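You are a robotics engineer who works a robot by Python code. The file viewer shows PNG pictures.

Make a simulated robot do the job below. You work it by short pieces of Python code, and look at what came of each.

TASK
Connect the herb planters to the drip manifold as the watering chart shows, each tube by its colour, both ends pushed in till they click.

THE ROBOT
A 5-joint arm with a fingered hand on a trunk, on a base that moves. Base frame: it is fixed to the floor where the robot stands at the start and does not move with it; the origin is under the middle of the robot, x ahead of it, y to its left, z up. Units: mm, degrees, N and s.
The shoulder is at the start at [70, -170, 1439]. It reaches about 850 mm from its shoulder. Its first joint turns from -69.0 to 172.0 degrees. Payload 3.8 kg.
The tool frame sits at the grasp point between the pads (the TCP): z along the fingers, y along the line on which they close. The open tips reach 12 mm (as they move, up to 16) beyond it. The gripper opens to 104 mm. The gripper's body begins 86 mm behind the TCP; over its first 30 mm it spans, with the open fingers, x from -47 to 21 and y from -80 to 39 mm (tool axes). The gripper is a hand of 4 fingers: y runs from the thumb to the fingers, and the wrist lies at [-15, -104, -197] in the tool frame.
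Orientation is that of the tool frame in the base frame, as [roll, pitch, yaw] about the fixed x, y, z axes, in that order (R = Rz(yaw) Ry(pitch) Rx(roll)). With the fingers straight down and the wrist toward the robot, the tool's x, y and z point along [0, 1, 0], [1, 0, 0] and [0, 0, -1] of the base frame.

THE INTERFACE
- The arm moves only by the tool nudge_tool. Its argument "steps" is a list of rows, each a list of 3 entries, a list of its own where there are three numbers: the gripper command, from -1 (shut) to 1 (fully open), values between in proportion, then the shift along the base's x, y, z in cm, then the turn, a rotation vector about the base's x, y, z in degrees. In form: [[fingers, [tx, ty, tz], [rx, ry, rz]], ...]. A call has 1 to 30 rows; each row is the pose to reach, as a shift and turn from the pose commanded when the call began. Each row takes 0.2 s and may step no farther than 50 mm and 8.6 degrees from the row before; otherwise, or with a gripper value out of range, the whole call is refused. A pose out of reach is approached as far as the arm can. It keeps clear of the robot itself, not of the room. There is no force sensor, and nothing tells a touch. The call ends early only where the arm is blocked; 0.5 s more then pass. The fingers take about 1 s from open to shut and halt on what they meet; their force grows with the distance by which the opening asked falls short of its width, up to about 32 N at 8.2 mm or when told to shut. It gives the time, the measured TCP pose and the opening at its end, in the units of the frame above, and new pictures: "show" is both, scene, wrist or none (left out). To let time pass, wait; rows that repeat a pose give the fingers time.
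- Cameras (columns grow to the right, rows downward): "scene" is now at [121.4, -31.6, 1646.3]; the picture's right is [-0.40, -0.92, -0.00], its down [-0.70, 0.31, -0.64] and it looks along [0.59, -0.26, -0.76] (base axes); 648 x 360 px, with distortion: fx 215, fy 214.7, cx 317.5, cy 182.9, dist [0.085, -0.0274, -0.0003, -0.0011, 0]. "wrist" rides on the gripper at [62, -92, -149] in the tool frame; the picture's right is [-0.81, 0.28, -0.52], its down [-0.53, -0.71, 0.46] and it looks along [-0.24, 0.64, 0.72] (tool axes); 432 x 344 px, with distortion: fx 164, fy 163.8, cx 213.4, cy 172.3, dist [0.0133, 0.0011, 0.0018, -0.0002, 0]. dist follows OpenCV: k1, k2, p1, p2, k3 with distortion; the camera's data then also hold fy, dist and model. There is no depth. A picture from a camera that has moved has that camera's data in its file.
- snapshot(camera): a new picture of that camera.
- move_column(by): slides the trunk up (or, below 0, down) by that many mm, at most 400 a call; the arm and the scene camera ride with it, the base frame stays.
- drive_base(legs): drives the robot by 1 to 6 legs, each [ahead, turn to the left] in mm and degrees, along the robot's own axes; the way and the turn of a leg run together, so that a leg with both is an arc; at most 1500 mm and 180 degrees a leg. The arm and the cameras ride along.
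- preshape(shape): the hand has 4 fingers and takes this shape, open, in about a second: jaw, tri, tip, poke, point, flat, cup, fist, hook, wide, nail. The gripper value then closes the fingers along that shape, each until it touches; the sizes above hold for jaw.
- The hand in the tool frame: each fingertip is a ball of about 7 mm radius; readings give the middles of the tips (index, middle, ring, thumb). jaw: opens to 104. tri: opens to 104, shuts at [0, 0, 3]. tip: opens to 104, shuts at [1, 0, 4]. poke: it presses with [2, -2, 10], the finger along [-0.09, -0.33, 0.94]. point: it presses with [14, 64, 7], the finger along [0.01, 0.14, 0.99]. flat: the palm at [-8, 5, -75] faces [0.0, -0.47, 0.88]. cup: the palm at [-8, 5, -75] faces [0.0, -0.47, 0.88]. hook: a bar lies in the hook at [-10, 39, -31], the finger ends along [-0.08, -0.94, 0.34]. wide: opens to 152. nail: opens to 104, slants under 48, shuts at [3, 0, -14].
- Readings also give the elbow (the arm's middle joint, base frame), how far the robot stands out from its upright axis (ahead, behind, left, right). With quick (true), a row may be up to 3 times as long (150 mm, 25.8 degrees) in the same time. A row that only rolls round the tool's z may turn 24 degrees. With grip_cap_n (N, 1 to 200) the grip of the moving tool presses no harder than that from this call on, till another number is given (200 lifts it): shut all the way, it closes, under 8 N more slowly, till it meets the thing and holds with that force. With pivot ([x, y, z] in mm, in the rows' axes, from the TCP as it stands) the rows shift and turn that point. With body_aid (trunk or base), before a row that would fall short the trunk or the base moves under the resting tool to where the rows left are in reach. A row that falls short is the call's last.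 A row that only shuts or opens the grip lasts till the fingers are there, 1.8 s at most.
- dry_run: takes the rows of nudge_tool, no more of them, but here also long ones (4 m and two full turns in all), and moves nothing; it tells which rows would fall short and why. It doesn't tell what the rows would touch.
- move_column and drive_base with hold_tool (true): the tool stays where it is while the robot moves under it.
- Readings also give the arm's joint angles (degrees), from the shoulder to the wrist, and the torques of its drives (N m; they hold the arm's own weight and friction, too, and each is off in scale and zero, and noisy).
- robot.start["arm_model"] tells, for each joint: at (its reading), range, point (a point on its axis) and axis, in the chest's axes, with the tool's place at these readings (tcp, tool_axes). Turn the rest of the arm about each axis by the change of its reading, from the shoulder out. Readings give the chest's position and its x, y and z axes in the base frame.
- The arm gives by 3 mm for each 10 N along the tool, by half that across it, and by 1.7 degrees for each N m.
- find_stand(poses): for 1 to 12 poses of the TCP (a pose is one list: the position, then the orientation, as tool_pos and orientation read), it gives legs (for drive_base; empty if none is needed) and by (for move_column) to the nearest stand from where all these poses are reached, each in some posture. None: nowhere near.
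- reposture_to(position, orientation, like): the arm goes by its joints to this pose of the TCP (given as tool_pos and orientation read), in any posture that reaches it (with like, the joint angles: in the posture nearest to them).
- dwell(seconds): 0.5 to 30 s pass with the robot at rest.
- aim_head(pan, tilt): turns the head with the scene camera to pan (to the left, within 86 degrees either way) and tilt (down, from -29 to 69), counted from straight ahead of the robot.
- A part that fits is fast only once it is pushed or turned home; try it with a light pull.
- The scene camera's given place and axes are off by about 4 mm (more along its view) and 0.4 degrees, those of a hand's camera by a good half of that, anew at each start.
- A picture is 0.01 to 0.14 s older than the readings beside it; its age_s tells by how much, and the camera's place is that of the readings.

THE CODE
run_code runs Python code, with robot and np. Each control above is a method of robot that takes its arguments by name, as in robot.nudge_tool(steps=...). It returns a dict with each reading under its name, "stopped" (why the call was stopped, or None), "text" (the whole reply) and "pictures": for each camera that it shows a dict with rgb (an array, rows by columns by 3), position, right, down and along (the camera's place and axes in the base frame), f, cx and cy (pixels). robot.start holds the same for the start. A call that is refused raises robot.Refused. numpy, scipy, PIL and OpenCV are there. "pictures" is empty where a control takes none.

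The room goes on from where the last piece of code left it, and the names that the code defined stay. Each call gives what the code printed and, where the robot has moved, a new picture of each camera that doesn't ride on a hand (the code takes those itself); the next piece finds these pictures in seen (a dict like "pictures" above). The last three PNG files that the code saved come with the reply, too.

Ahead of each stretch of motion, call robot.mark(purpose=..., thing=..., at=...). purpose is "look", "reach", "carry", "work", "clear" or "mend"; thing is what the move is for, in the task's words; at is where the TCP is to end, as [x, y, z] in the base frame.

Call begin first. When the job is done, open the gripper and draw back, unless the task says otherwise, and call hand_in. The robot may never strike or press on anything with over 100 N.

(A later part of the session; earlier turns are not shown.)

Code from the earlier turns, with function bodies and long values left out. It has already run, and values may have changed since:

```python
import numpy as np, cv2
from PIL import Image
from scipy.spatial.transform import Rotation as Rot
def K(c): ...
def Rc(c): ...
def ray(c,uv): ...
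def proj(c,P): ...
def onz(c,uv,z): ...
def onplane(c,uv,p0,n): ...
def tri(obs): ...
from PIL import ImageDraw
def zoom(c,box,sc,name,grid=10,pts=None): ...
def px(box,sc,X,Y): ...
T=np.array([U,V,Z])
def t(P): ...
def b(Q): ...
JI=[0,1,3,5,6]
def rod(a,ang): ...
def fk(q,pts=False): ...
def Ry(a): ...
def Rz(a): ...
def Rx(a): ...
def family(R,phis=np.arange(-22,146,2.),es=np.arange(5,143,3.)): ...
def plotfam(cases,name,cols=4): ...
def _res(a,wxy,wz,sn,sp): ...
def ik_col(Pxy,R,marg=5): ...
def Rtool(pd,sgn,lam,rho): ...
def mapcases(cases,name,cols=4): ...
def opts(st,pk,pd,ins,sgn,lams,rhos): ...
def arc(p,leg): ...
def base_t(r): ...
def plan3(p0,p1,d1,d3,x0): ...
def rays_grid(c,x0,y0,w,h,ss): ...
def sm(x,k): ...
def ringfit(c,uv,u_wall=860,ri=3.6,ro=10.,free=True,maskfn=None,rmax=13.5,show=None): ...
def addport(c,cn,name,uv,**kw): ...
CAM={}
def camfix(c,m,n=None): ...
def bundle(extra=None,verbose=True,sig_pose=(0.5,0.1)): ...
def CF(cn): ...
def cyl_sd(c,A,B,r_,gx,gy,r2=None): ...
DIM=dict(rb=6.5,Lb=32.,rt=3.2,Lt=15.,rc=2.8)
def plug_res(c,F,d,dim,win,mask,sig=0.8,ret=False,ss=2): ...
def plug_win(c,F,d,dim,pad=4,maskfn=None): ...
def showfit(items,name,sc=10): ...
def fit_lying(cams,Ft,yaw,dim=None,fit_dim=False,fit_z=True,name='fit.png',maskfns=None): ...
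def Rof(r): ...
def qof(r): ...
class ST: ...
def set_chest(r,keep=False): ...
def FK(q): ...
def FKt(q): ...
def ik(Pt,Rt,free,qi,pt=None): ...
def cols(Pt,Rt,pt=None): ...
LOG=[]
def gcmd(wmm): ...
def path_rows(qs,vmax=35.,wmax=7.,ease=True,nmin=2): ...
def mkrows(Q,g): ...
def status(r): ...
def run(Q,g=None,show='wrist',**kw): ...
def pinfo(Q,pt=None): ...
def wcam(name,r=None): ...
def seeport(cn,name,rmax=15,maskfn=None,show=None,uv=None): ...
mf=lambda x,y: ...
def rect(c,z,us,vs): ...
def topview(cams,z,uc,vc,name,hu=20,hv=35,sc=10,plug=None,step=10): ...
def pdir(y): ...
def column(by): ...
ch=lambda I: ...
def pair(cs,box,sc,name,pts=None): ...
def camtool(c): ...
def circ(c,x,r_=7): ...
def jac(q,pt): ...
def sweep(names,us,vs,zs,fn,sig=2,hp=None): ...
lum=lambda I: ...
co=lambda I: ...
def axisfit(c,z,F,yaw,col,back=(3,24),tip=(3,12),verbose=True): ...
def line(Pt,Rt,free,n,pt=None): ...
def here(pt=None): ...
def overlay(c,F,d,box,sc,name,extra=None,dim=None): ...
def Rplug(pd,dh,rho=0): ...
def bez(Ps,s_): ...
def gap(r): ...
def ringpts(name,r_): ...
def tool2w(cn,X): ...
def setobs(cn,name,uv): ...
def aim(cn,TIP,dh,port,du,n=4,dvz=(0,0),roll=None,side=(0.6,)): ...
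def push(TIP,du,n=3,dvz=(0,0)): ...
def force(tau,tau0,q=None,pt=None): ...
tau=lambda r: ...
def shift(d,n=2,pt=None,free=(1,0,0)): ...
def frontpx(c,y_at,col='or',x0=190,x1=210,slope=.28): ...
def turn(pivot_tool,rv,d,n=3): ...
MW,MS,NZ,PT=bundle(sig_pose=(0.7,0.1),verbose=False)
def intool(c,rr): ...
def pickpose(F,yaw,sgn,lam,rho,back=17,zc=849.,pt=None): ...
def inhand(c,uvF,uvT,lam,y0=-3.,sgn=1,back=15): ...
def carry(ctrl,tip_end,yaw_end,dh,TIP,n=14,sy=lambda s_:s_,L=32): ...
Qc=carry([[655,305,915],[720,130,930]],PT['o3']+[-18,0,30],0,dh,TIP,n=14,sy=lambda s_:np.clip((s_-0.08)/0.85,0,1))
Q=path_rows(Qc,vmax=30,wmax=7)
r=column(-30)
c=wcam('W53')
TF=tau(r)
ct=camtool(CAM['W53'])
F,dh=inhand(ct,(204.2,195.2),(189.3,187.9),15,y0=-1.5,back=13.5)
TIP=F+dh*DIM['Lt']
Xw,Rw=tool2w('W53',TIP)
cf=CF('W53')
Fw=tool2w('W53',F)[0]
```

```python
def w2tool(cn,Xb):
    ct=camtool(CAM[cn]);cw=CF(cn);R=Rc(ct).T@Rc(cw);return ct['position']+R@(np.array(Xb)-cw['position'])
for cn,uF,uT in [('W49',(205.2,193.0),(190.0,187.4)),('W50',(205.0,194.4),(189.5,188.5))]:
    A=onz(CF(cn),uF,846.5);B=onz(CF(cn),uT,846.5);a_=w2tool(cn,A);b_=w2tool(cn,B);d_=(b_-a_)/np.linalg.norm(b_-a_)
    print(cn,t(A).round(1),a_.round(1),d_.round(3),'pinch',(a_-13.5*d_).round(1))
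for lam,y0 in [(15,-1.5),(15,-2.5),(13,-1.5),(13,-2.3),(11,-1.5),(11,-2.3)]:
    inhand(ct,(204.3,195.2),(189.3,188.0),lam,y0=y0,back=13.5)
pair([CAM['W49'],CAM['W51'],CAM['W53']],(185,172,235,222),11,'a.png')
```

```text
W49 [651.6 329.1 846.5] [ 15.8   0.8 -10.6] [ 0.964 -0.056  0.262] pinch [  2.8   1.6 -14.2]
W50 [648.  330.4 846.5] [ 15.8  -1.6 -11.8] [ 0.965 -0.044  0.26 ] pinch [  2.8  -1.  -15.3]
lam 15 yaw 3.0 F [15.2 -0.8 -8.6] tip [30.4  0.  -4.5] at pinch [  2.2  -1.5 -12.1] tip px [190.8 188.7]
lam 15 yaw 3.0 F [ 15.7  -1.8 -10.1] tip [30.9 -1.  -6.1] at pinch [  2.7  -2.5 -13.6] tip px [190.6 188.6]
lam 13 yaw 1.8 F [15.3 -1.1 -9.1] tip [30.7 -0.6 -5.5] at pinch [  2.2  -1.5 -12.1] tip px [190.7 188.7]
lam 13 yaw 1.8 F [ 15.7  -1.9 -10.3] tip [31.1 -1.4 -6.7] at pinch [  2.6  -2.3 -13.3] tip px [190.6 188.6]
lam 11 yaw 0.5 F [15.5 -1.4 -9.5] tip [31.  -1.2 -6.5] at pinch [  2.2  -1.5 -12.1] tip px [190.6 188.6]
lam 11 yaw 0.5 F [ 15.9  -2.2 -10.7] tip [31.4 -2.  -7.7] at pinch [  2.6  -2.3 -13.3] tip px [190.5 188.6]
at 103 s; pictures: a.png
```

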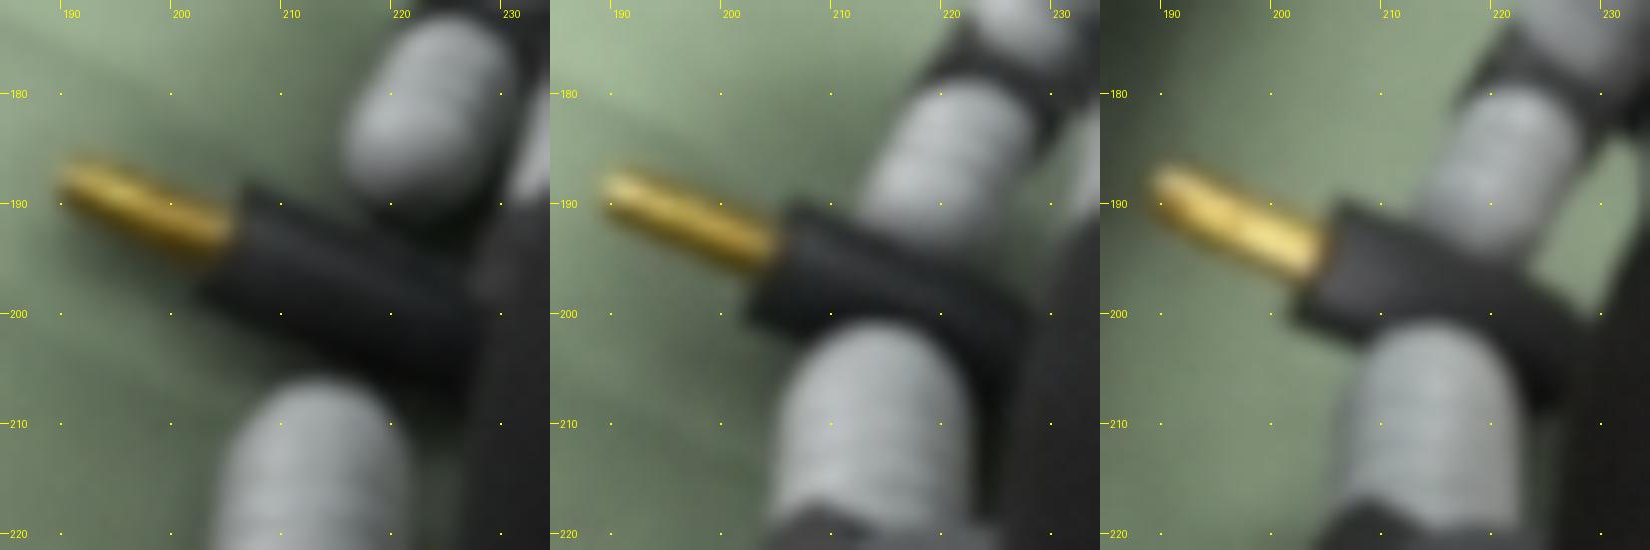

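```python
F,dh=inhand(ct,(204.3,195.2),(189.3,188.0),13.5,y0=-2.5,back=13.5);TIP=F+dh*DIM['Lt']
PT['o3'][0]=848.7
robot.mark(purpose='work',thing='black tube, left plug into outlet 3',at=b([836,86,866]).round().tolist())
Q=aim('W53',TIP,dh,'o3',5,n=5,side=(0.4,));pinfo(Q,TIP)
r=run(Q,-1,grip_cap_n=18);c=wcam('W54',r);print(gap(r))
force(tau(r),TF)
Xw,Rw=tool2w('W54',TIP);print(t(Xw).round(1))
overlay(CF('W54'),tool2w('W54',F)[0],Rw@dh,(165,155,250,230),12,'a.png',extra=[ringpts(n,12) for n in ['o2','o3','o4']])
```

```text
lam 13.5 yaw 2.1 F [ 15.8  -2.  -10.5] tip [31.2 -1.4 -6.8] at pinch [  2.7  -2.5 -13.6] tip px [190.6 188.6]
tip [829.8  86.9 875.1] dir [ 0.998 -0.051  0.035] -> [853.7  87.9 879.5]
[835.  87. 880.] x [0.97 0.06 0.24] y [ 0.01 -0.98  0.17] q [-17.  47.  54. -53. 130.]
[840.  87. 883.] x [0.97 0.08 0.22] y [ 0.04 -0.98  0.18] q [-16.  47.  54. -53. 128.]
[845.  87. 883.] x [0.97 0.08 0.22] y [ 0.04 -0.98  0.18] q [-15.  47.  53. -52. 127.]
[850.  87. 883.] x [0.97 0.08 0.22] y [ 0.04 -0.98  0.18] q [-14.  47.  51. -52. 126.]
[854.  87. 883.] x [0.97 0.08 0.22] y [ 0.04 -0.98  0.18] q [-12.  47.  50. -51. 125.]
t 104.7 stop None | tcp [820.6  80.4 864.7] err [-5.2 -1.8 -4.6] rot err [ 0.23  0.3  -0.26] | w 6.5 tips [3.4, 10.0, -13.6] [1.0, -12.3, -15.2]
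   q [-12.5  46.8  49.7 -51.  125. ] dq [-0.07 -0.3  -0.39  0.19  0.06] tau [ 4.26 16.58  3.86  0.77  0.13]
22.3
F on hand [-4.1 -2.4 -3.4] +- [1.2 1.4 1.8] resid [-0.47  0.44  0.07  0.01 -0.05]
[849.8  86.6 879.3]
at 105 s; pictures: scene, a.png
```

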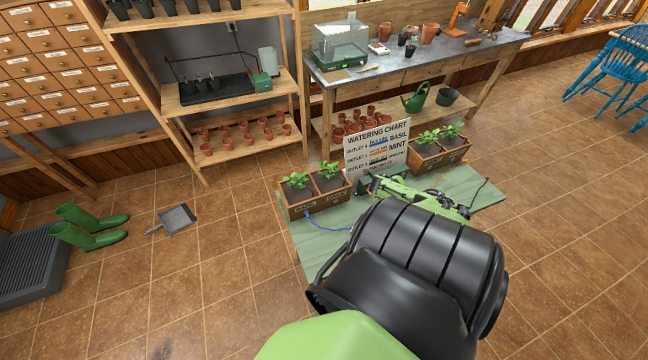

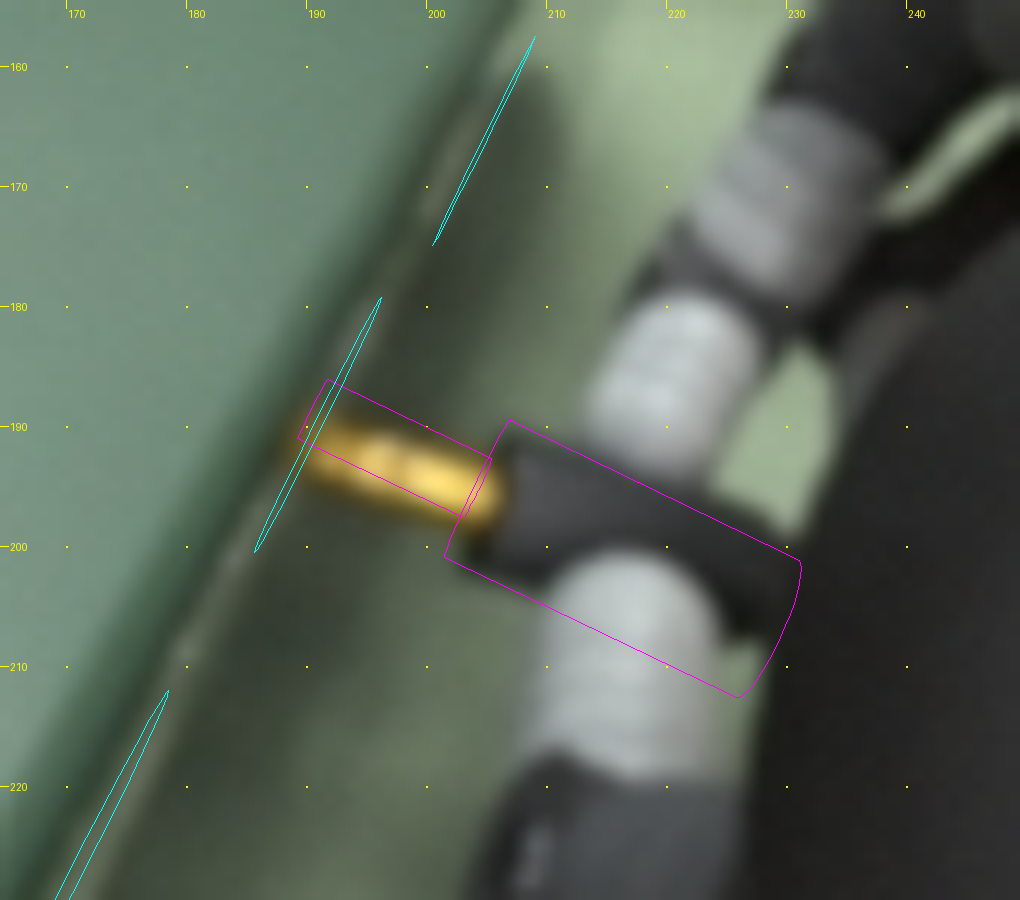

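```python
Q=turn(TIP+[-1.3,-3,0],[0,0,-7],[4,-0.5,0.3],3);pinfo(Q,TIP)
r=run(Q,-1,grip_cap_n=24);c=wcam('W55',r);print(gap(r))
force(tau(r),TF)
Xw,Rw=tool2w('W55',TIP);print(t(Xw).round(1),(T@Rw@dh).round(3))
overlay(CF('W55'),b(PT['o3']+[-11,0,0]),b([1,0,0]),(165,155,250,230),12,'a.png',extra=[ringpts(n,12) for n in ['o2','o3','o4']])
```

```text
[856.  87. 883.] x [0.97 0.04 0.22] y [ 0.   -0.98  0.18] q [-11.  47.  49. -53. 125.]
[857.  87. 883.] x [0.97 0.   0.22] y [-0.04 -0.98  0.18] q [ -9.  46.  48. -55. 126.]
[858.  86. 883.] x [ 0.97 -0.04  0.22] y [-0.08 -0.98  0.18] q [ -7.  46.  46. -56. 126.]
t 105.9 stop None | tcp [821.8  82.4 866.2] err [-7.2 -2.5 -3.5] rot err [-0.05  0.39 -0.14] | w 5.2 tips [3.4, 8.9, -12.8] [-0.5, -12.3, -15.3]
   q [ -7.4  45.6  45.9 -55.9 125.8] dq [-0.33 -0.29 -0.52  0.34  0.01] tau [ 8.24 17.79  5.28  1.51  0.22]
21.200000000000003
F on hand [-7.5 -3.6 -5.4] +- [0.9 1.3 1.5] resid [ 1.15  0.21 -0.27 -0.01 -0.05]
[850.1  86.3 878.7] [ 0.993 -0.122 -0.007]
at 106 s; pictures: scene, a.png
```

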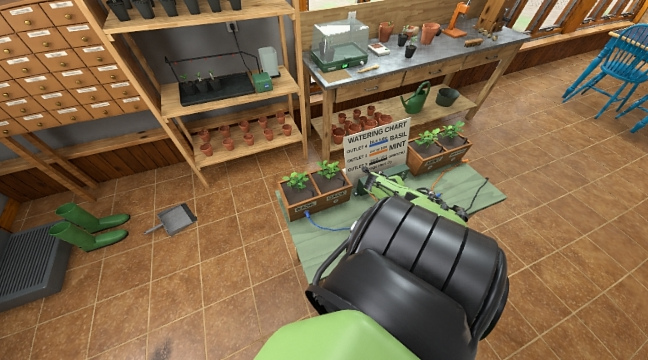

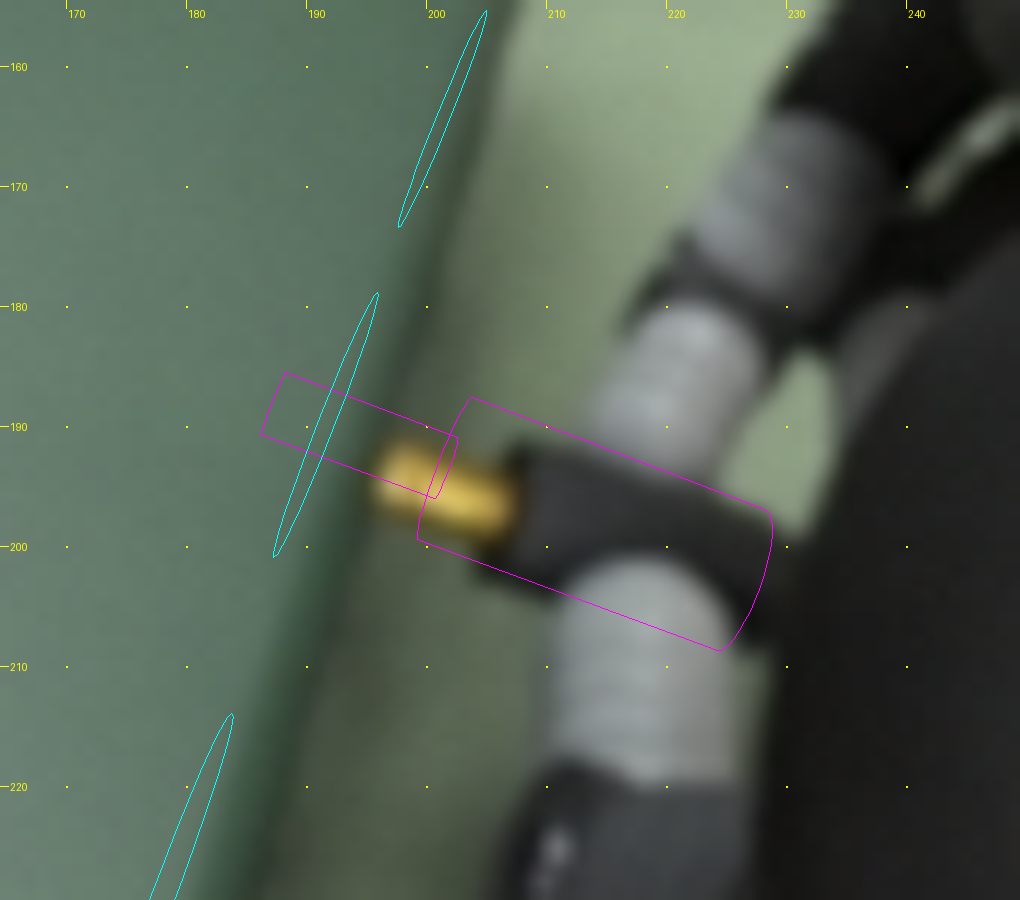

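```python
names=[n for n in CAM if n[0]=='W' and n[1:].isdigit() and int(n[1:])>=28]
def logfor(cn):
    p=np.array(CAM[cn]['position']);best=None
    for i,L in enumerate(LOG):
        r_=L[3];R=Rot.from_euler('xyz',r_['orientation'],degrees=True).as_matrix();e=np.linalg.norm(np.array(r_['tool_pos'])+R@[62.1,-92.2,-149.4]-p)
        if best is None or e<best[0]: best=(e,i)
    return best
ims=[]
for n in names:
    e,i=logfor(n);r_=LOG[i][3]
    print(n,t(CAM[n]['position']).round(0),i,round(e,1),r_['fingertips'][0],r_['fingertips'][3],t(r_['tool_pos']).round(1))
    im=Image.fromarray(CAM[n]['rgb'][160:225,170:245]).resize((300,260),Image.BICUBIC);ImageDraw.Draw(im).text((3,3),n,fill='yellow');ims.append(np.array(im))
while len(ims)%6: ims.append(ims[0]*0)
Image.fromarray(np.vstack([np.hstack(ims[i:i+6]) for i in range(0,len(ims),6)])).save('a.png')
```

```text
W28 [ 666.  426. 1054.] 29 0.5 [0.9, 12.2, 5.1] [0.2, -10.9, 3.0] [738.7 457.4 885.6]
W29 [ 775.  479. 1066.] 30 1.6 [0.9, 5.1, 4.4] [-0.1, -5.1, 3.0] [803.5 470.5 883.1]
W30 [ 667.  519. 1045.] 31 1.6 [0.9, 5.1, 4.4] [-0.1, -5.1, 3.0] [753.  476.7 886.7]
W31 [669. 529. 990.] 34 1.6 [3.0, 19.3, -13.3] [2.3, -19.9, -15.8] [753.  473.9 835.4]
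W32 [668. 529. 988.] 35 1.4 [2.2, 18.7, -14.2] [1.6, -19.7, -16.1] [752.8 472.8 832.7]
W33 [666. 530. 988.] 36 2.0 [3.2, 12.0, -12.5] [2.2, -15.9, -14.5] [751.1 474.  833.6]
W34 [669. 530. 998.] 37 0.7 [3.1, 11.4, -13.1] [2.2, -14.0, -14.4] [753.2 473.9 841.9]
W35 [ 670.  528. 1047.] 39 2.7 [3.0, 9.7, -12.8] [1.5, -13.6, -15.7] [752.  472.6 892.4]
W36 [ 773.  546. 1045.] 40 2.4 [3.0, 9.7, -12.8] [3.7, -13.8, -14.8] [781.1 471.1 876.2]
W37 [ 837.  526. 1039.] 41 1.0 [3.0, 9.7, -12.8] [3.7, -13.8, -14.8] [802.3 472.3 865.1]
W38 [ 863.  527. 1038.] 51 1.5 [3.2, 8.0, -14.2] [0.9, -9.6, -16.4] [820.8 473.  863.7]
W39 [ 870.  526. 1038.] 43 1.2 [2.3, 8.6, -12.8] [0.8, -12.0, -15.8] [827.1 471.7 865.4]
W40 [ 875.  526. 1038.] 44 1.0 [2.3, 8.6, -12.8] [-1.8, -10.8, -16.6] [832.9 472.4 865.7]
W41 [ 866.  526. 1039.] 45 0.7 [4.0, 9.0, -12.6] [-0.1, -12.1, -16.0] [825.  472.8 865.7]
W42 [ 869.  527. 1037.] 47 1.8 [2.8, 17.9, -14.4] [1.8, -19.0, -15.5] [827.9 474.  865.2]
W43 [ 853.  531. 1040.] 48 0.8 [2.8, 17.9, -14.4] [1.8, -19.0, -15.5] [815.3 473.3 866. ]
W44 [ 852.  529. 1036.] 49 3.3 [4.0, 8.4, -14.2] [2.7, -11.5, -16.3] [814.8 473.4 866. ]
W45 [ 867.  524. 1036.] 50 1.9 [3.2, 8.0, -14.2] [-0.1, -9.8, -17.6] [822.4 472.6 864.1]
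W46 [ 842.  531. 1051.] 53 2.0 [2.6, 20.3, -13.2] [2.7, -20.0, -14.7] [803.4 472.4 878.5]
W47 [ 564.  331. 1023.] 55 2.4 [2.6, 20.3, -13.2] [2.7, -20.0, -14.7] [650.1 315.6 861.1]
W48 [ 564.  331. 1023.] 55 2.4 [2.6, 20.3, -13.2] [2.7, -20.0, -14.7] [650.1 315.6 861.1]
W49 [554. 331. 990.] 56 1.8 [2.1, 19.7, -13.5] [2.2, -19.6, -16.1] [652.  317.8 832.8]
W50 [553. 333. 989.] 57 1.4 [3.6, 11.8, -13.2] [3.0, -16.0, -15.7] [651.5 318.1 832.6]
W51 [ 557.  331. 1003.] 58 0.9 [3.7, 9.2, -12.3] [2.8, -14.3, -14.5] [651.2 316.  843.3]
W52 [ 824.  199. 1034.] 59 2.2 [3.7, 9.2, -12.3] [3.3, -12.2, -15.0] [800.   83.2 893. ]
W53 [ 825.  200. 1004.] 60 1.7 [3.7, 9.2, -12.3] [3.3, -12.2, -15.0] [802.4  84.  862.1]
W54 [ 843.  201. 1007.] 61 2.1 [3.4, 10.0, -13.6] [1.0, -12.3, -15.2] [820.6  80.4 864.7]
W55 [ 858.  201. 1006.] 62 2.1 [3.4, 8.9, -12.8] [-0.5, -12.3, -15.3] [821.8  82.4 866.2]
at 106 s; pictures: a.png
```

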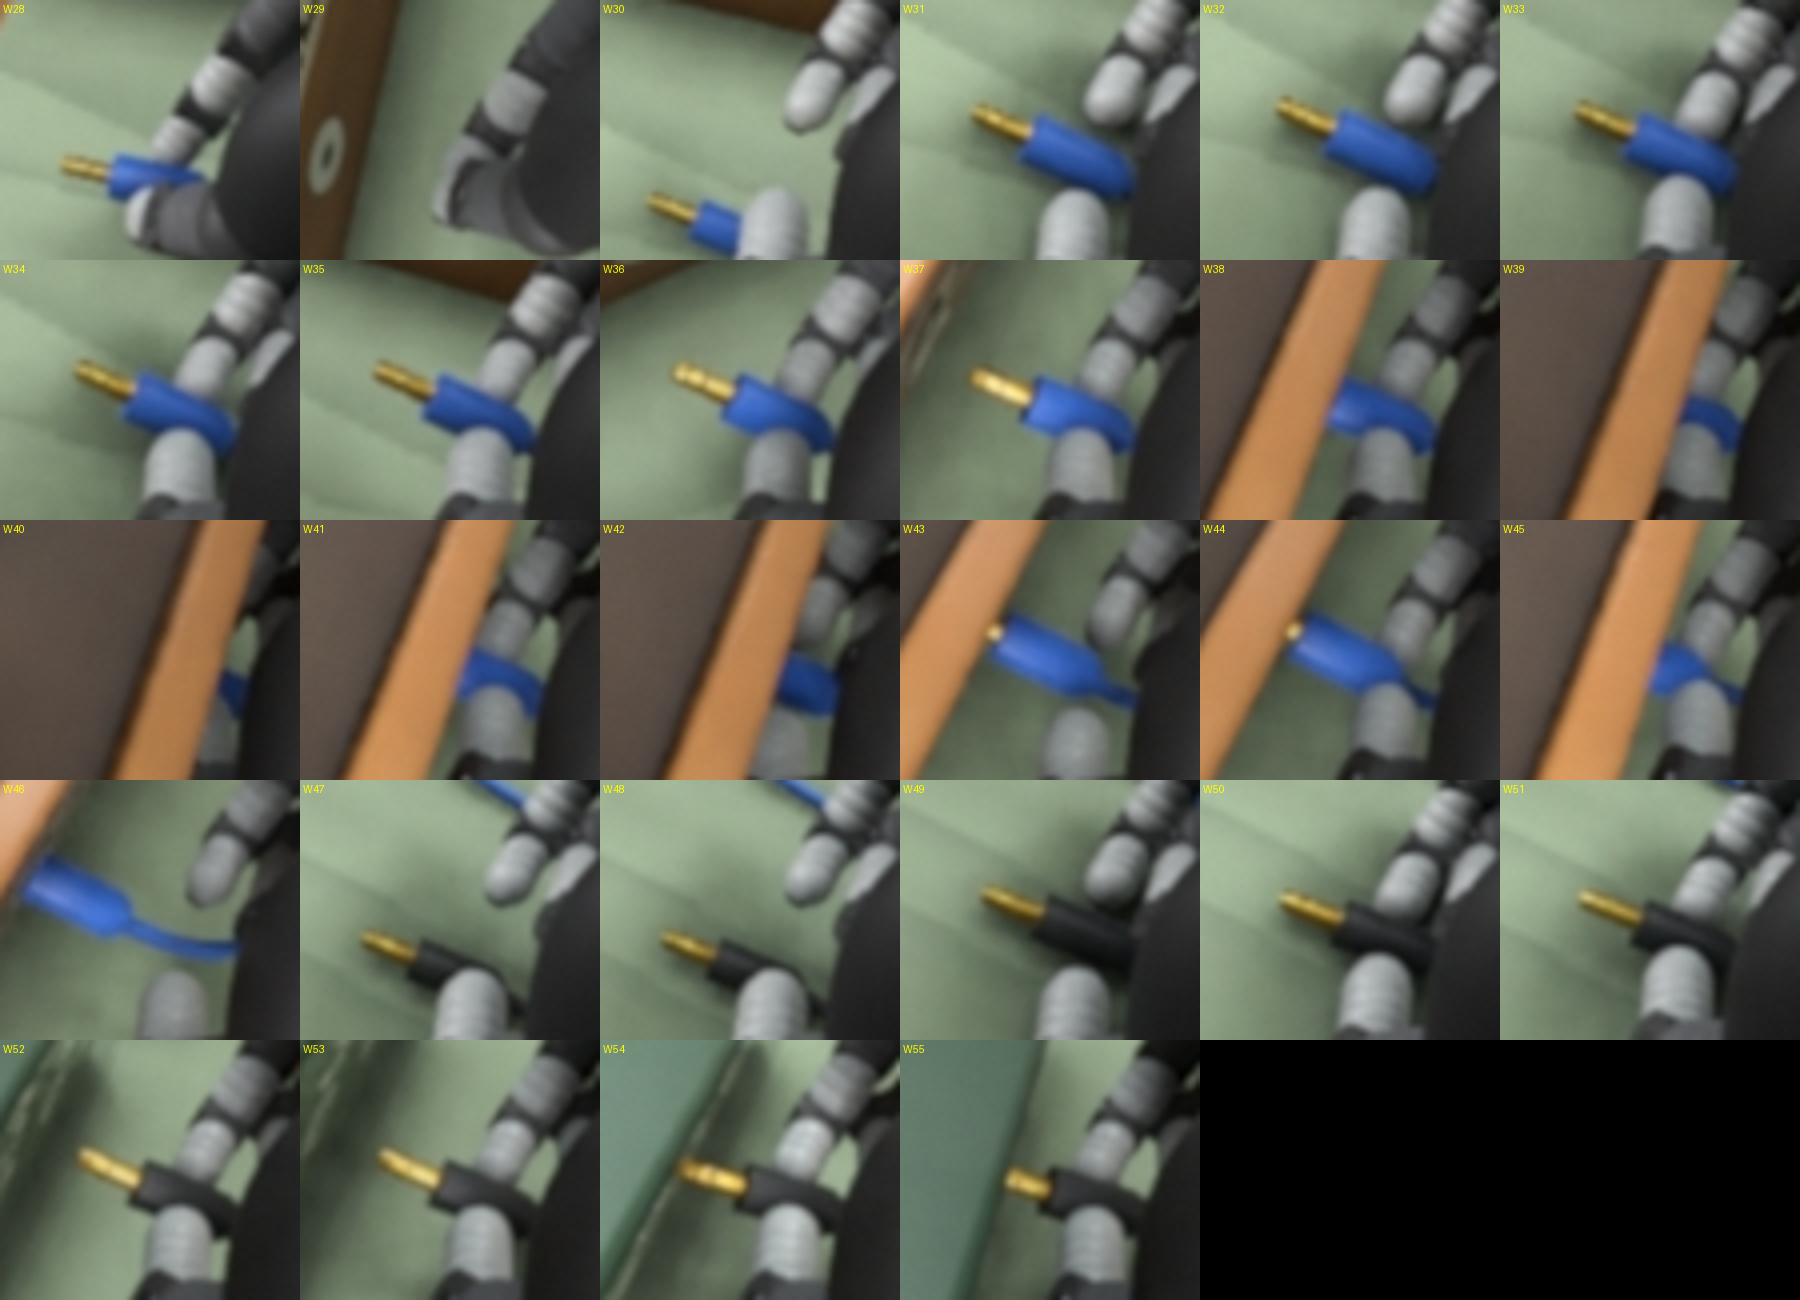

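```python
for i in [60,61,62]:
    qc,C,h,r_=LOG[i];qm=np.array(r_['joint angles']) if 'joint angles' in r_ else None
    if i==60: print(list(r_.keys()))
robot.mark(purpose='mend',thing='black tube, left plug: line it up with outlet 3 again',at=b([816,84,868]).round().tolist())
q54=LOG[61][0];P54,R54=FKt(q54);X54=P54+R54@TIP;print(X54)
Q=line(X54+[-10,1.5,2.0],R54,[1,0,0],[.45,.85,1.],TIP);pinfo(Q,TIP)
r=run(Q,-1,grip_cap_n=18);c=wcam('W56',r);print(gap(r))
force(tau(r),TF)
Xw,Rw=tool2w('W56',TIP);print(t(Xw).round(1),(T@Rw@dh).round(3))
overlay(CF('W56'),tool2w('W56',F)[0],Rw@dh,(165,155,250,230),12,'a.png',extra=[ringpts(n,12) for n in ['o2','o3','o4']])
zoom(c,(170,170,220,210),22,'b.png')
```

```text
['stopped', 'text', 'time_s', 'tool_pos', 'orientation', 'width', 'shape', 'fingertips', 'joint angles', 'joint torques', 'elbow', 'trunk travel left (down, up)', 'robot x, y, heading', 'stands out', 'chest position', 'chest axes', 'head pan, tilt']
[854.35924568  87.1137392  882.56592947]
[852.  87. 884.] x [0.97 0.02 0.22] y [-0.03 -0.98  0.18] q [-11.  47.  50. -55. 126.]
[846.  88. 884.] x [0.97 0.06 0.22] y [ 0.02 -0.98  0.18] q [-14.  47.  53. -54. 127.]
[844.  89. 885.] x [0.97 0.08 0.22] y [ 0.04 -0.98  0.18] q [-16.  48.  54. -53. 127.]
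t 107.0 stop None | tcp [814.5  82.5 868.7] err [-1.3 -1.  -2.7] rot err [ 0.28 -0.03  0.03] | w 4.8 tips [3.4, 8.9, -12.8] [3.8, -13.0, -15.3]
   q [-15.3  47.3  52.7 -52.  127.1] dq [ 0.37 -0.23 -1.24  1.08 -0.11] tau [ 1.06 15.16  1.48 -0.23  0.03]
21.9
F on hand [-0.6  0.7 -0.9] +- [1.1 1.4 1.7] resid [-0.7   0.46  0.1   0.01 -0.04]
[844.5  86.7 878.8] [ 1.     0.005 -0.001]
at 107 s; pictures: scene, a.png, b.png
```

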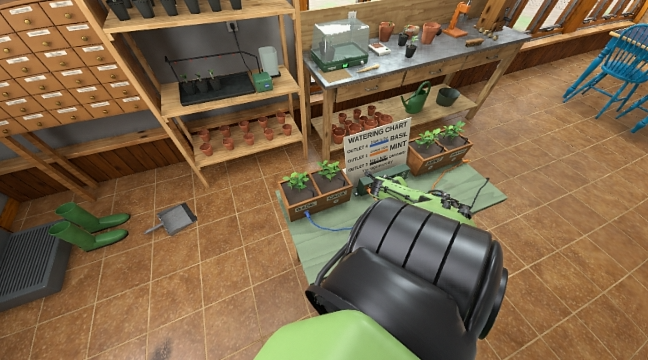

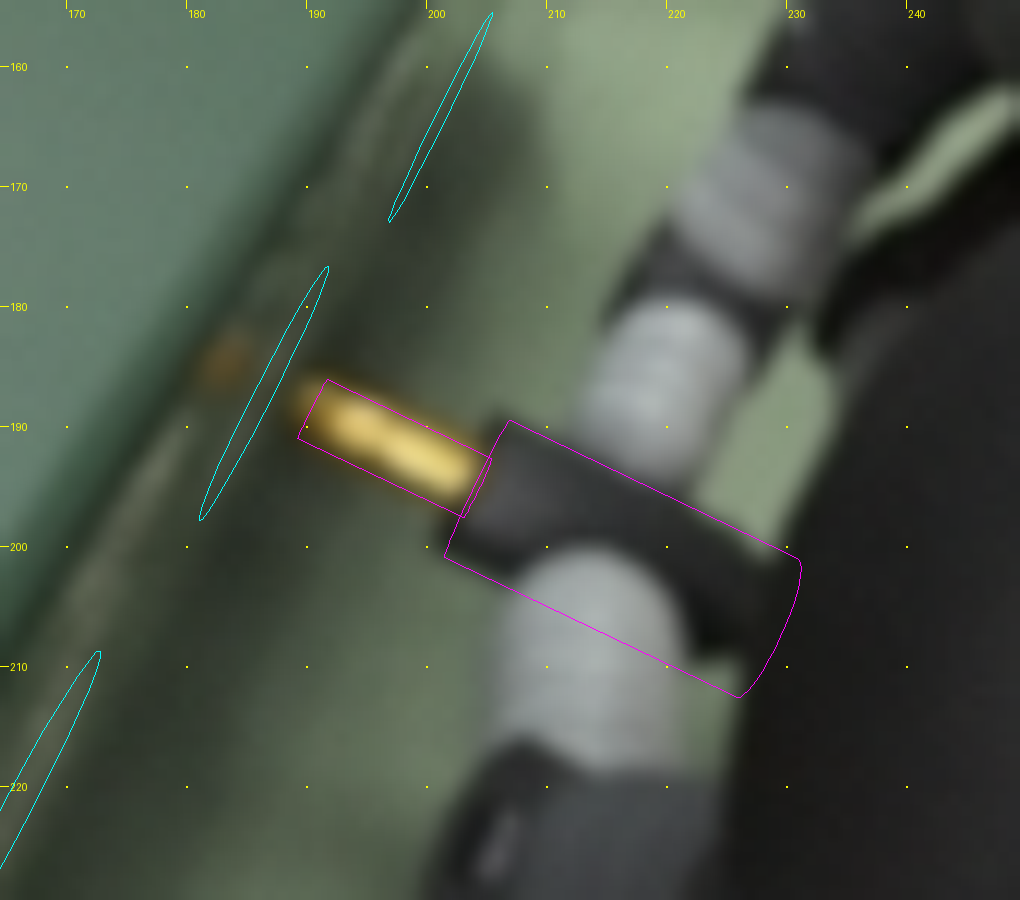

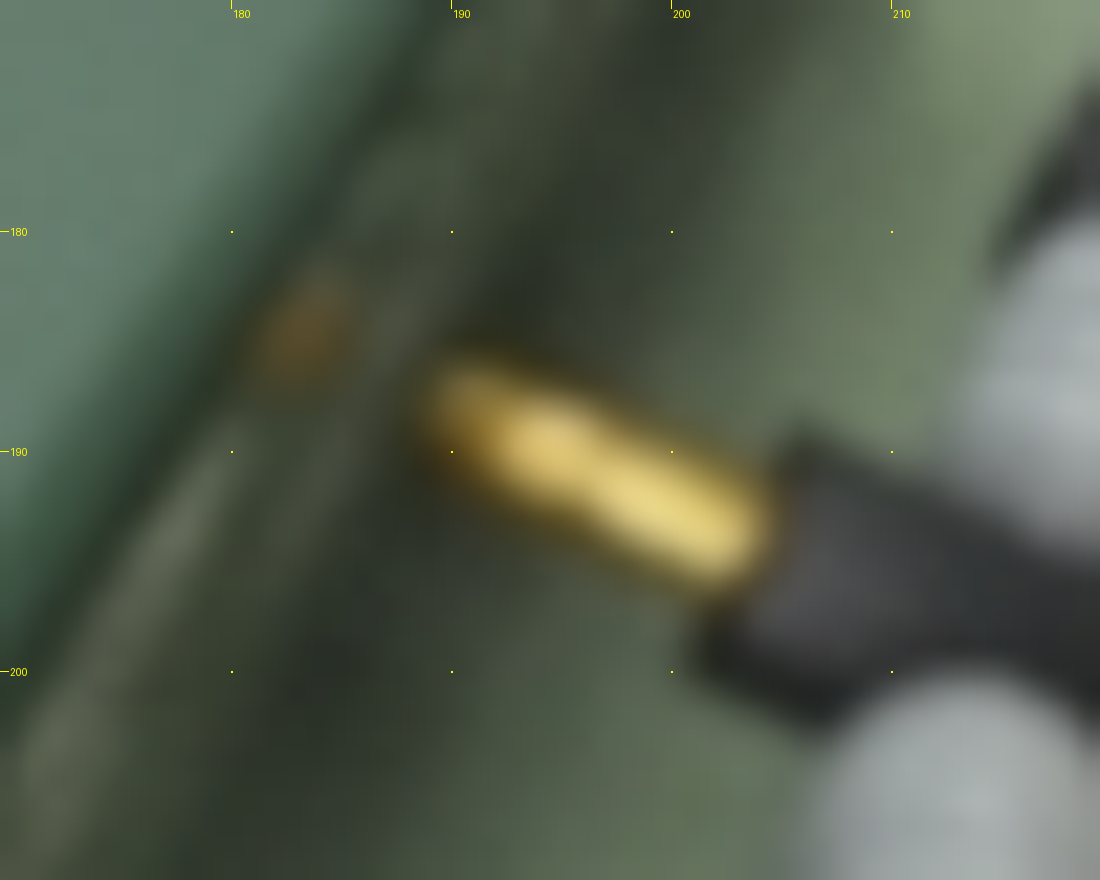

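```python
for i,cn in [(60,'W53'),(61,'W54'),(62,'W55'),(63,'W56')]:
    qc,C,h,r_=LOG[i];P,R=FKt(np.array(r_['joint angles']));Pc,Rc_=FKt(qc)
    Rm=T@Rot.from_euler('xyz',r_['orientation'],degrees=True).as_matrix()
    print(cn,'cmd',(Pc+Rc_@TIP).round(1),'joints',(P+R@TIP).round(1),'chest d',t(np.array(r_['chest position'])-C).round(1),'tcp',(t(r_['tool_pos'])+Rm@TIP).round(1),'cam',t(tool2w(cn,TIP)[0]).round(1))
overlay(CF('W56'),b(PT['o1']),b([1,0,0]),(100,195,200,325),9,'a.png',extra=[ringpts(n,12) for n in ['o1','o2']])
overlay(CF('W54'),b(PT['o1']),b([1,0,0]),(100,195,200,325),9,'b.png',extra=[ringpts(n,12) for n in ['o1','o2']])
print(PT['o1'],PT['o2'])
```

```text
W53 cmd [830.4  86.1 878.2] joints [684.   20.4 861.2] chest d [-0.4  2.   1.7] tcp [830.8  87.3 876.4] cam [829.8  86.9 875.1]
W54 cmd [854.4  87.1 882.6] joints [718.3  28.4 858.7] chest d [-1.1  0.3  0.5] tcp [849.3  85.2 877.8] cam [849.8  86.6 879.3]
W55 cmd [858.   86.5 882.9] joints [749.7  52.2 846.4] chest d [-1.2  0.2  0.2] tcp [850.9  83.9 879.2] cam [850.1  86.3 878.7]
W56 cmd [844.4  88.6 884.6] joints [702.2  20.2 866. ] chest d [1.2 0.2 0.7] tcp [843.1  87.6 881.9] cam [844.5  86.7 878.8]
[849.07061989 176.16863634 879.41777909] [849.00500976 132.04339646 879.44994366]
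at 107 s; pictures: a.png, b.png
```

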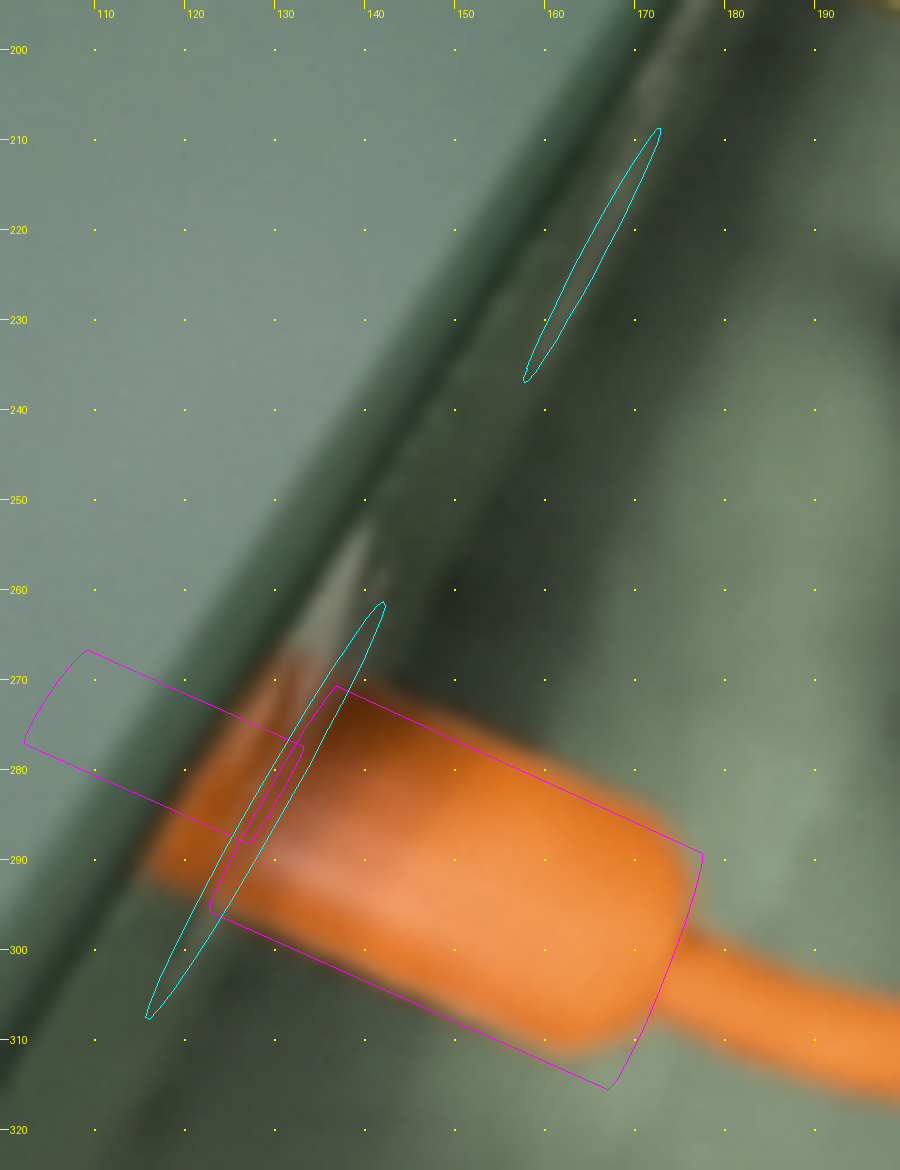

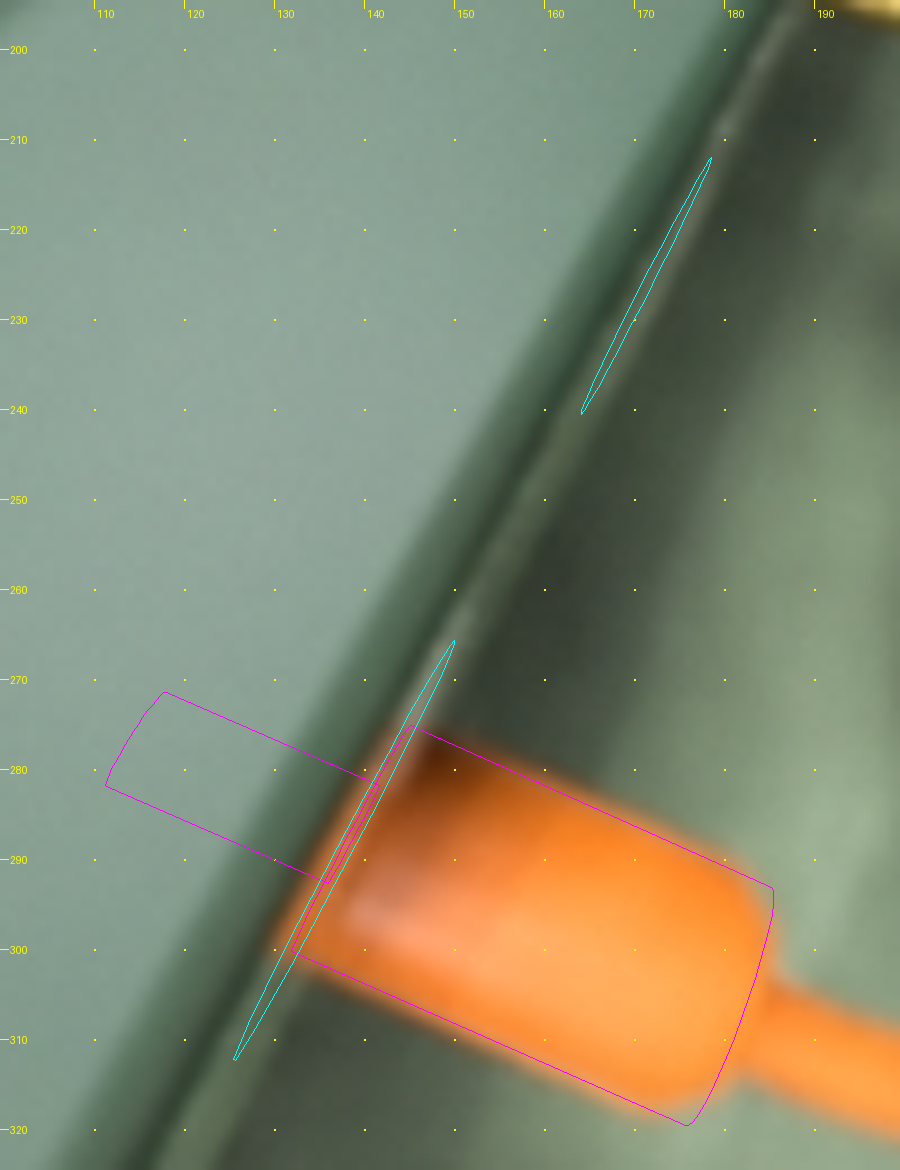

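```python
TF=tau(r)
robot.mark(purpose='work',thing='black tube, left plug into outlet 3',at=b([836,86,868]).round().tolist())
X,R=here(TIP)
Q=line(X+[2,1.3,-0.3],R,[1,0,0],1,TIP);q0=ST.q.copy();ST.q=Q[-1];Q+=line(X+[10,1.3,-0.3],R,[1,0,0],3,TIP);ST.q=q0
r=run(Q,-1,grip_cap_n=20);c=wcam('W57',r);print(gap(r))
force(tau(r),TF)
Xw,Rw=tool2w('W57',TIP);print(t(Xw).round(1),(T@Rw@dh).round(3))
overlay(CF('W57'),tool2w('W57',F)[0],Rw@dh,(165,155,250,230),12,'a.png',extra=[ringpts(n,12) for n in ['o2','o3','o4']])
```

```text
Traceback (most recent call last):
  File "code98", line 5, in <module>
    Q=line(X+[2,1.3,-0.3],R,[1,0,0],1,TIP);q0=ST.q.copy();ST.q=Q[-1];Q+=line(X+[10,1.3,-0.3],R,[1,0,0],3,TIP);ST.q=q0
                                                                        ~~~~^^^^^^^^^^^^^^^^^^^^^^^^^^^^^^^^^
  File "code33", line 8, in line
    q,e,ro=ik(X0+(np.array(Pt)-X0)*s_,Rot.from_rotvec(rv*s_).as_matrix()@R0_,free,q,pt);assert e<.05,e;out.append(q)
                                                                                               ^^^^^
AssertionError: 31.232873733273443
at 107 s; pictures: none, as the robot has not moved
```

```python
ST.q=q0.copy();print(ST.q)
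print(robot.start['arm_model'])
```

```text
[-15.66852712  47.52824387  53.93757064 -53.08409093 127.21136769]
{'at': [-53.0, 67.68, 0.0, 127.71, 0.0, -37.7, 67.67], 'range': [[-66.0, 170.0], [-23.0, 147.0], [0.0, 0.0], [2.0, 144.0], [0.0, 0.0], [-115.0, 115.0], [-172.0, 172.0]], 'point': [[70.0, -100.0, 0.1], [70.0, -169.2, 0.1], [39.1, -263.4, -23.2], [-15.2, -483.3, -101.1], [48.6, -453.7, -165.6], [176.2, -344.7, -260.5], [209.3, -344.7, -304.4]], 'axis': [[0.0, -1.0, 0.0003], [-0.6018, 0.0002, 0.7986], [0.0, 0.0, 0.0], [0.7388, -0.3797, 0.5568], [0.0, 0.0, 0.0], [0.7388, -0.3797, 0.5568], [0.6018, -0.0002, -0.7986]], 'slides': [False, False, False, False, False, False, False], 'tcp': [280.6, -329.7, -457.7], 'tool_axes': [[0.0, 1.0, -0.0002], [1.0, 0.0, 0.0], [0.0, -0.0002, -1.0]]}
at 107 s; pictures: none, as the robot has not moved
```

```python
q0=np.array(robot.start['arm_model']['at'])[JI];print(JI,q0)
print(here(TIP)[0], ST.q, LOG[-1][0])
import types,dis
used=set()
def gl(co):
    for ins in dis.get_instructions(co):
        if ins.opname=='LOAD_GLOBAL': used.add(ins.argval)
    for k in co.co_consts:
        if isinstance(k,types.CodeType): gl(k)
for k,v in list(globals().items()):
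    if isinstance(v,types.FunctionType) and v.__globals__ is globals(): gl(v.__code__)
import builtins
print(sorted(u for u in used if not hasattr(builtins,u) and not isinstance(globals().get(u),(types.FunctionType,types.ModuleType))))
for i_,cn in [(60,'W53'),(61,'W54'),(62,'W55'),(63,'W56')]:
    P,R=FKt(qof(LOG[i_][3]));print(cn,(P+R@TIP).round(1))
```

```text
[0, 1, 3, 5, 6] [-53.    67.68 127.71 -37.7   67.67]
[844.35924568  88.6137392  884.56592947] [-15.66852712  47.52824387  53.93757064 -53.08409093 127.21136769] [-15.66852712  47.52824387  53.93757064 -53.08409093 127.21136769]
['CAM', 'ConvexHull', 'DIM', 'GP', 'JA', 'JI', 'JP', 'JR', 'L1d', 'L1f', 'L2', 'LOG', 'MS', 'MW', 'NZ', 'OBS', 'PINCH', 'PT', 'PchipInterpolator', 'R0', 'Rot', 'SH', 'ST', 'T', 'TIP', 'U', 'WZ', 'Z', 'ZP', 'ZT', 'a_t', 'e_off', 'q0', 'robot', 'tcp0', 'used', 'w6']
W53 [829.5  86.  875.6]
W54 [850.4  86.7 879. ]
W55 [851.6  84.7 878.2]
W56 [842.9  86.3 881.6]
at 107 s; pictures: none, as the robot has not moved
```

```python
def poly(ds,pt,R=None,free=(1,0,0)):
    X,R_=here(pt);R_=R_ if R is None else R;q=ST.q;out=[]
    for d in ds:
        q,e,ro=ik(X+np.array(d,float),R_,free,q,pt);assert e<.05,e;out.append(q)
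    return out
Q=poly([[1.5,1.7,0],[4.5,1.7,0],[7.5,1.7,0],[10,1.7,0]],TIP)
r=run(Q,-1,grip_cap_n=20);c=wcam('W57',r);print(gap(r))
force(tau(r),TF)
Xw,Rw=tool2w('W57',TIP);print(t(Xw).round(1),(T@Rw@dh).round(3))
overlay(CF('W57'),tool2w('W57',F)[0],Rw@dh,(165,155,250,230),12,'a.png',extra=[ringpts(n,12) for n in ['o2','o3','o4']])
```

```text
t 108.4 stop None | tcp [821.2  84.8 867.8] err [-4.5 -0.5 -3.6] rot err [ 0.08  0.38 -0.42] | w 4.8 tips [5.2, 7.8, -13.3] [2.1, -11.8, -15.4]
   q [-13.   46.9  50.9 -52.1 125.3] dq [ 0.07 -0.32 -0.74  0.27 -0.07] tau [ 5.45 17.03  3.69  0.87  0.15]
19.6
F on hand [-5.  -2.  -1.7] +- [1.2 1.4 1.7] resid [ 1.1  -0.05 -0.16 -0.02 -0.02]
[849.6  90.3 879.9] [ 1.    -0.003 -0.005]
at 108 s; pictures: scene, a.png
```

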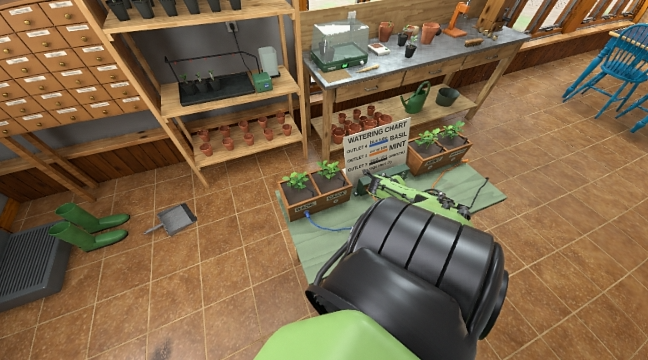

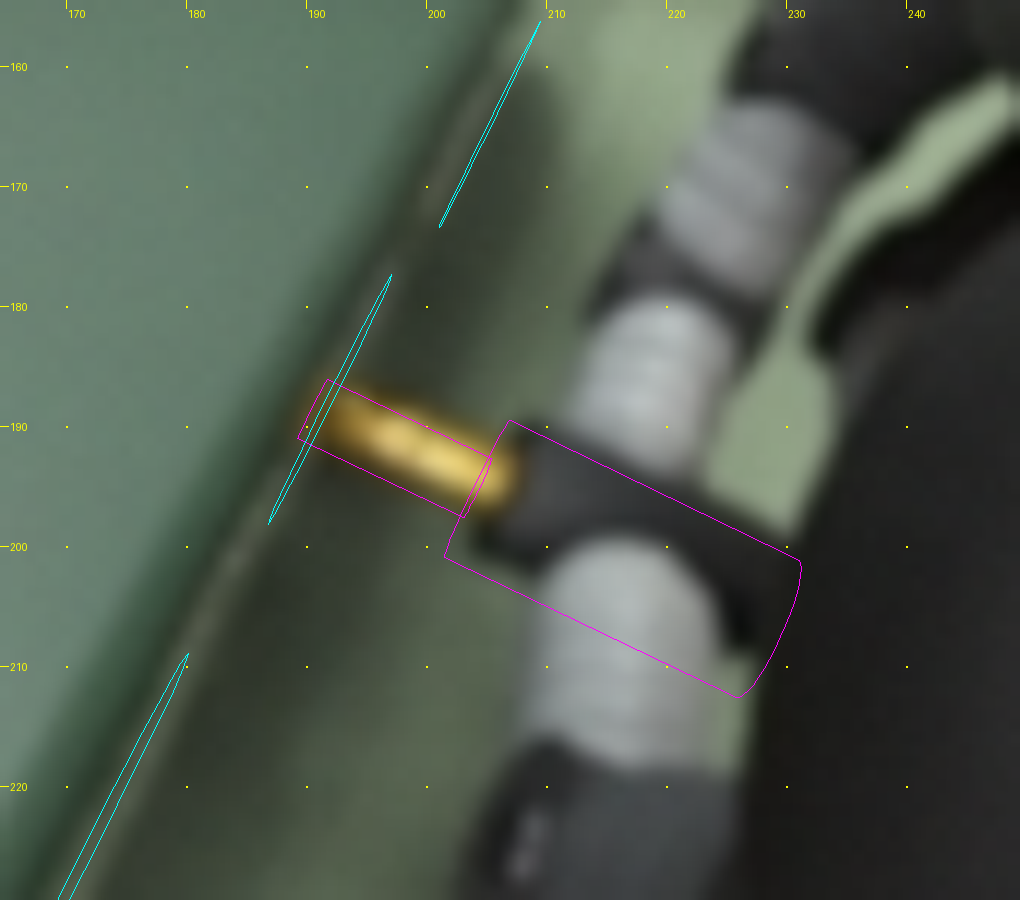

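```python
import cv2
def relbundle(ns,mask,sig=(1.0,0.15),maxc=150):
    G=[cv2.cvtColor(CAM[n]['rgb'],cv2.COLOR_RGB2GRAY) for n in ns]
    p0_=cv2.goodFeaturesToTrack(G[0],maxc,0.02,6,mask=mask)
    tr=[p0_];ok=np.ones(len(p0_),bool)
    for g_ in G[1:]:
        p1_,s1,_=cv2.calcOpticalFlowPyrLK(G[0],g_,p0_,None,winSize=(13,13),maxLevel=3)
        pb,s2,_=cv2.calcOpticalFlowPyrLK(g_,G[0],p1_,None,winSize=(13,13),maxLevel=3)
        tr.append(p1_);ok&=(s1[:,0]==1)&(s2[:,0]==1)&(np.linalg.norm((pb-p0_)[:,0],axis=1)<.3)
    return np.array([x[ok,0] for x in tr])
mk=np.zeros((344,432),np.uint8);mk[5:130,5:240]=255;mk[5:120,240:425]=255
ns=['W54','W53','W55','W56','W57']
TR=relbundle(ns,mk);print(TR.shape)
im=Image.fromarray(np.hstack([CAM[n]['rgb'] for n in ['W54','W55','W57']])).resize((432*3*3//2,344*3//2),Image.LANCZOS);dr=ImageDraw.Draw(im)
for k,j in enumerate([0,2,4]):
    for p_ in TR[j]: dr.ellipse([(p_[0]+432*k)*1.5-2,p_[1]*1.5-2,(p_[0]+432*k)*1.5+2,p_[1]*1.5+2],outline='cyan')
im.save('a.png')
overlay(CF('W55'),b(PT['o1']),b([1,0,0]),(120,170,220,335),7,'b.png',extra=[ringpts(n,12) for n in ['o1','o2','o3']])
overlay(CF('W57'),b(PT['o1']),b([1,0,0]),(120,170,220,335),7,'c.png',extra=[ringpts(n,12) for n in ['o1','o2','o3']])
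for i_ in range(41,47):
    print(i_,t(LOG[i_][3]['tool_pos']).round(1),FKt(LOG[i_][0])[0].round(1),np.array(LOG[i_][3]['joint torques'])[JI])
```

```text
(5, 41, 2)
41 [802.3 472.3 865.1] [801.7 472.5 959.4] [ 5.45  6.91  4.51 -0.02 -0.05]
42 [821.1 472.4 866.1] [821.  472.8 960.3] [7.92 7.71 5.47 0.55 0.09]
43 [827.1 471.7 865.4] [831.  472.8 959.8] [11.81  9.28  6.4   1.62  0.19]
44 [832.9 472.4 865.7] [842.  473.3 959.3] [16.23 13.69  6.33  3.35  0.5 ]
45 [825.  472.8 865.7] [824.  473.3 959.3] [ 5.73  5.12  4.82 -0.51 -0.13]
46 [828.6 472.1 865.4] [828.5 473.3 959.3] [ 6.6   5.1   4.77  0.07 -0.06]
at 108 s; pictures: a.png, b.png, c.png
```

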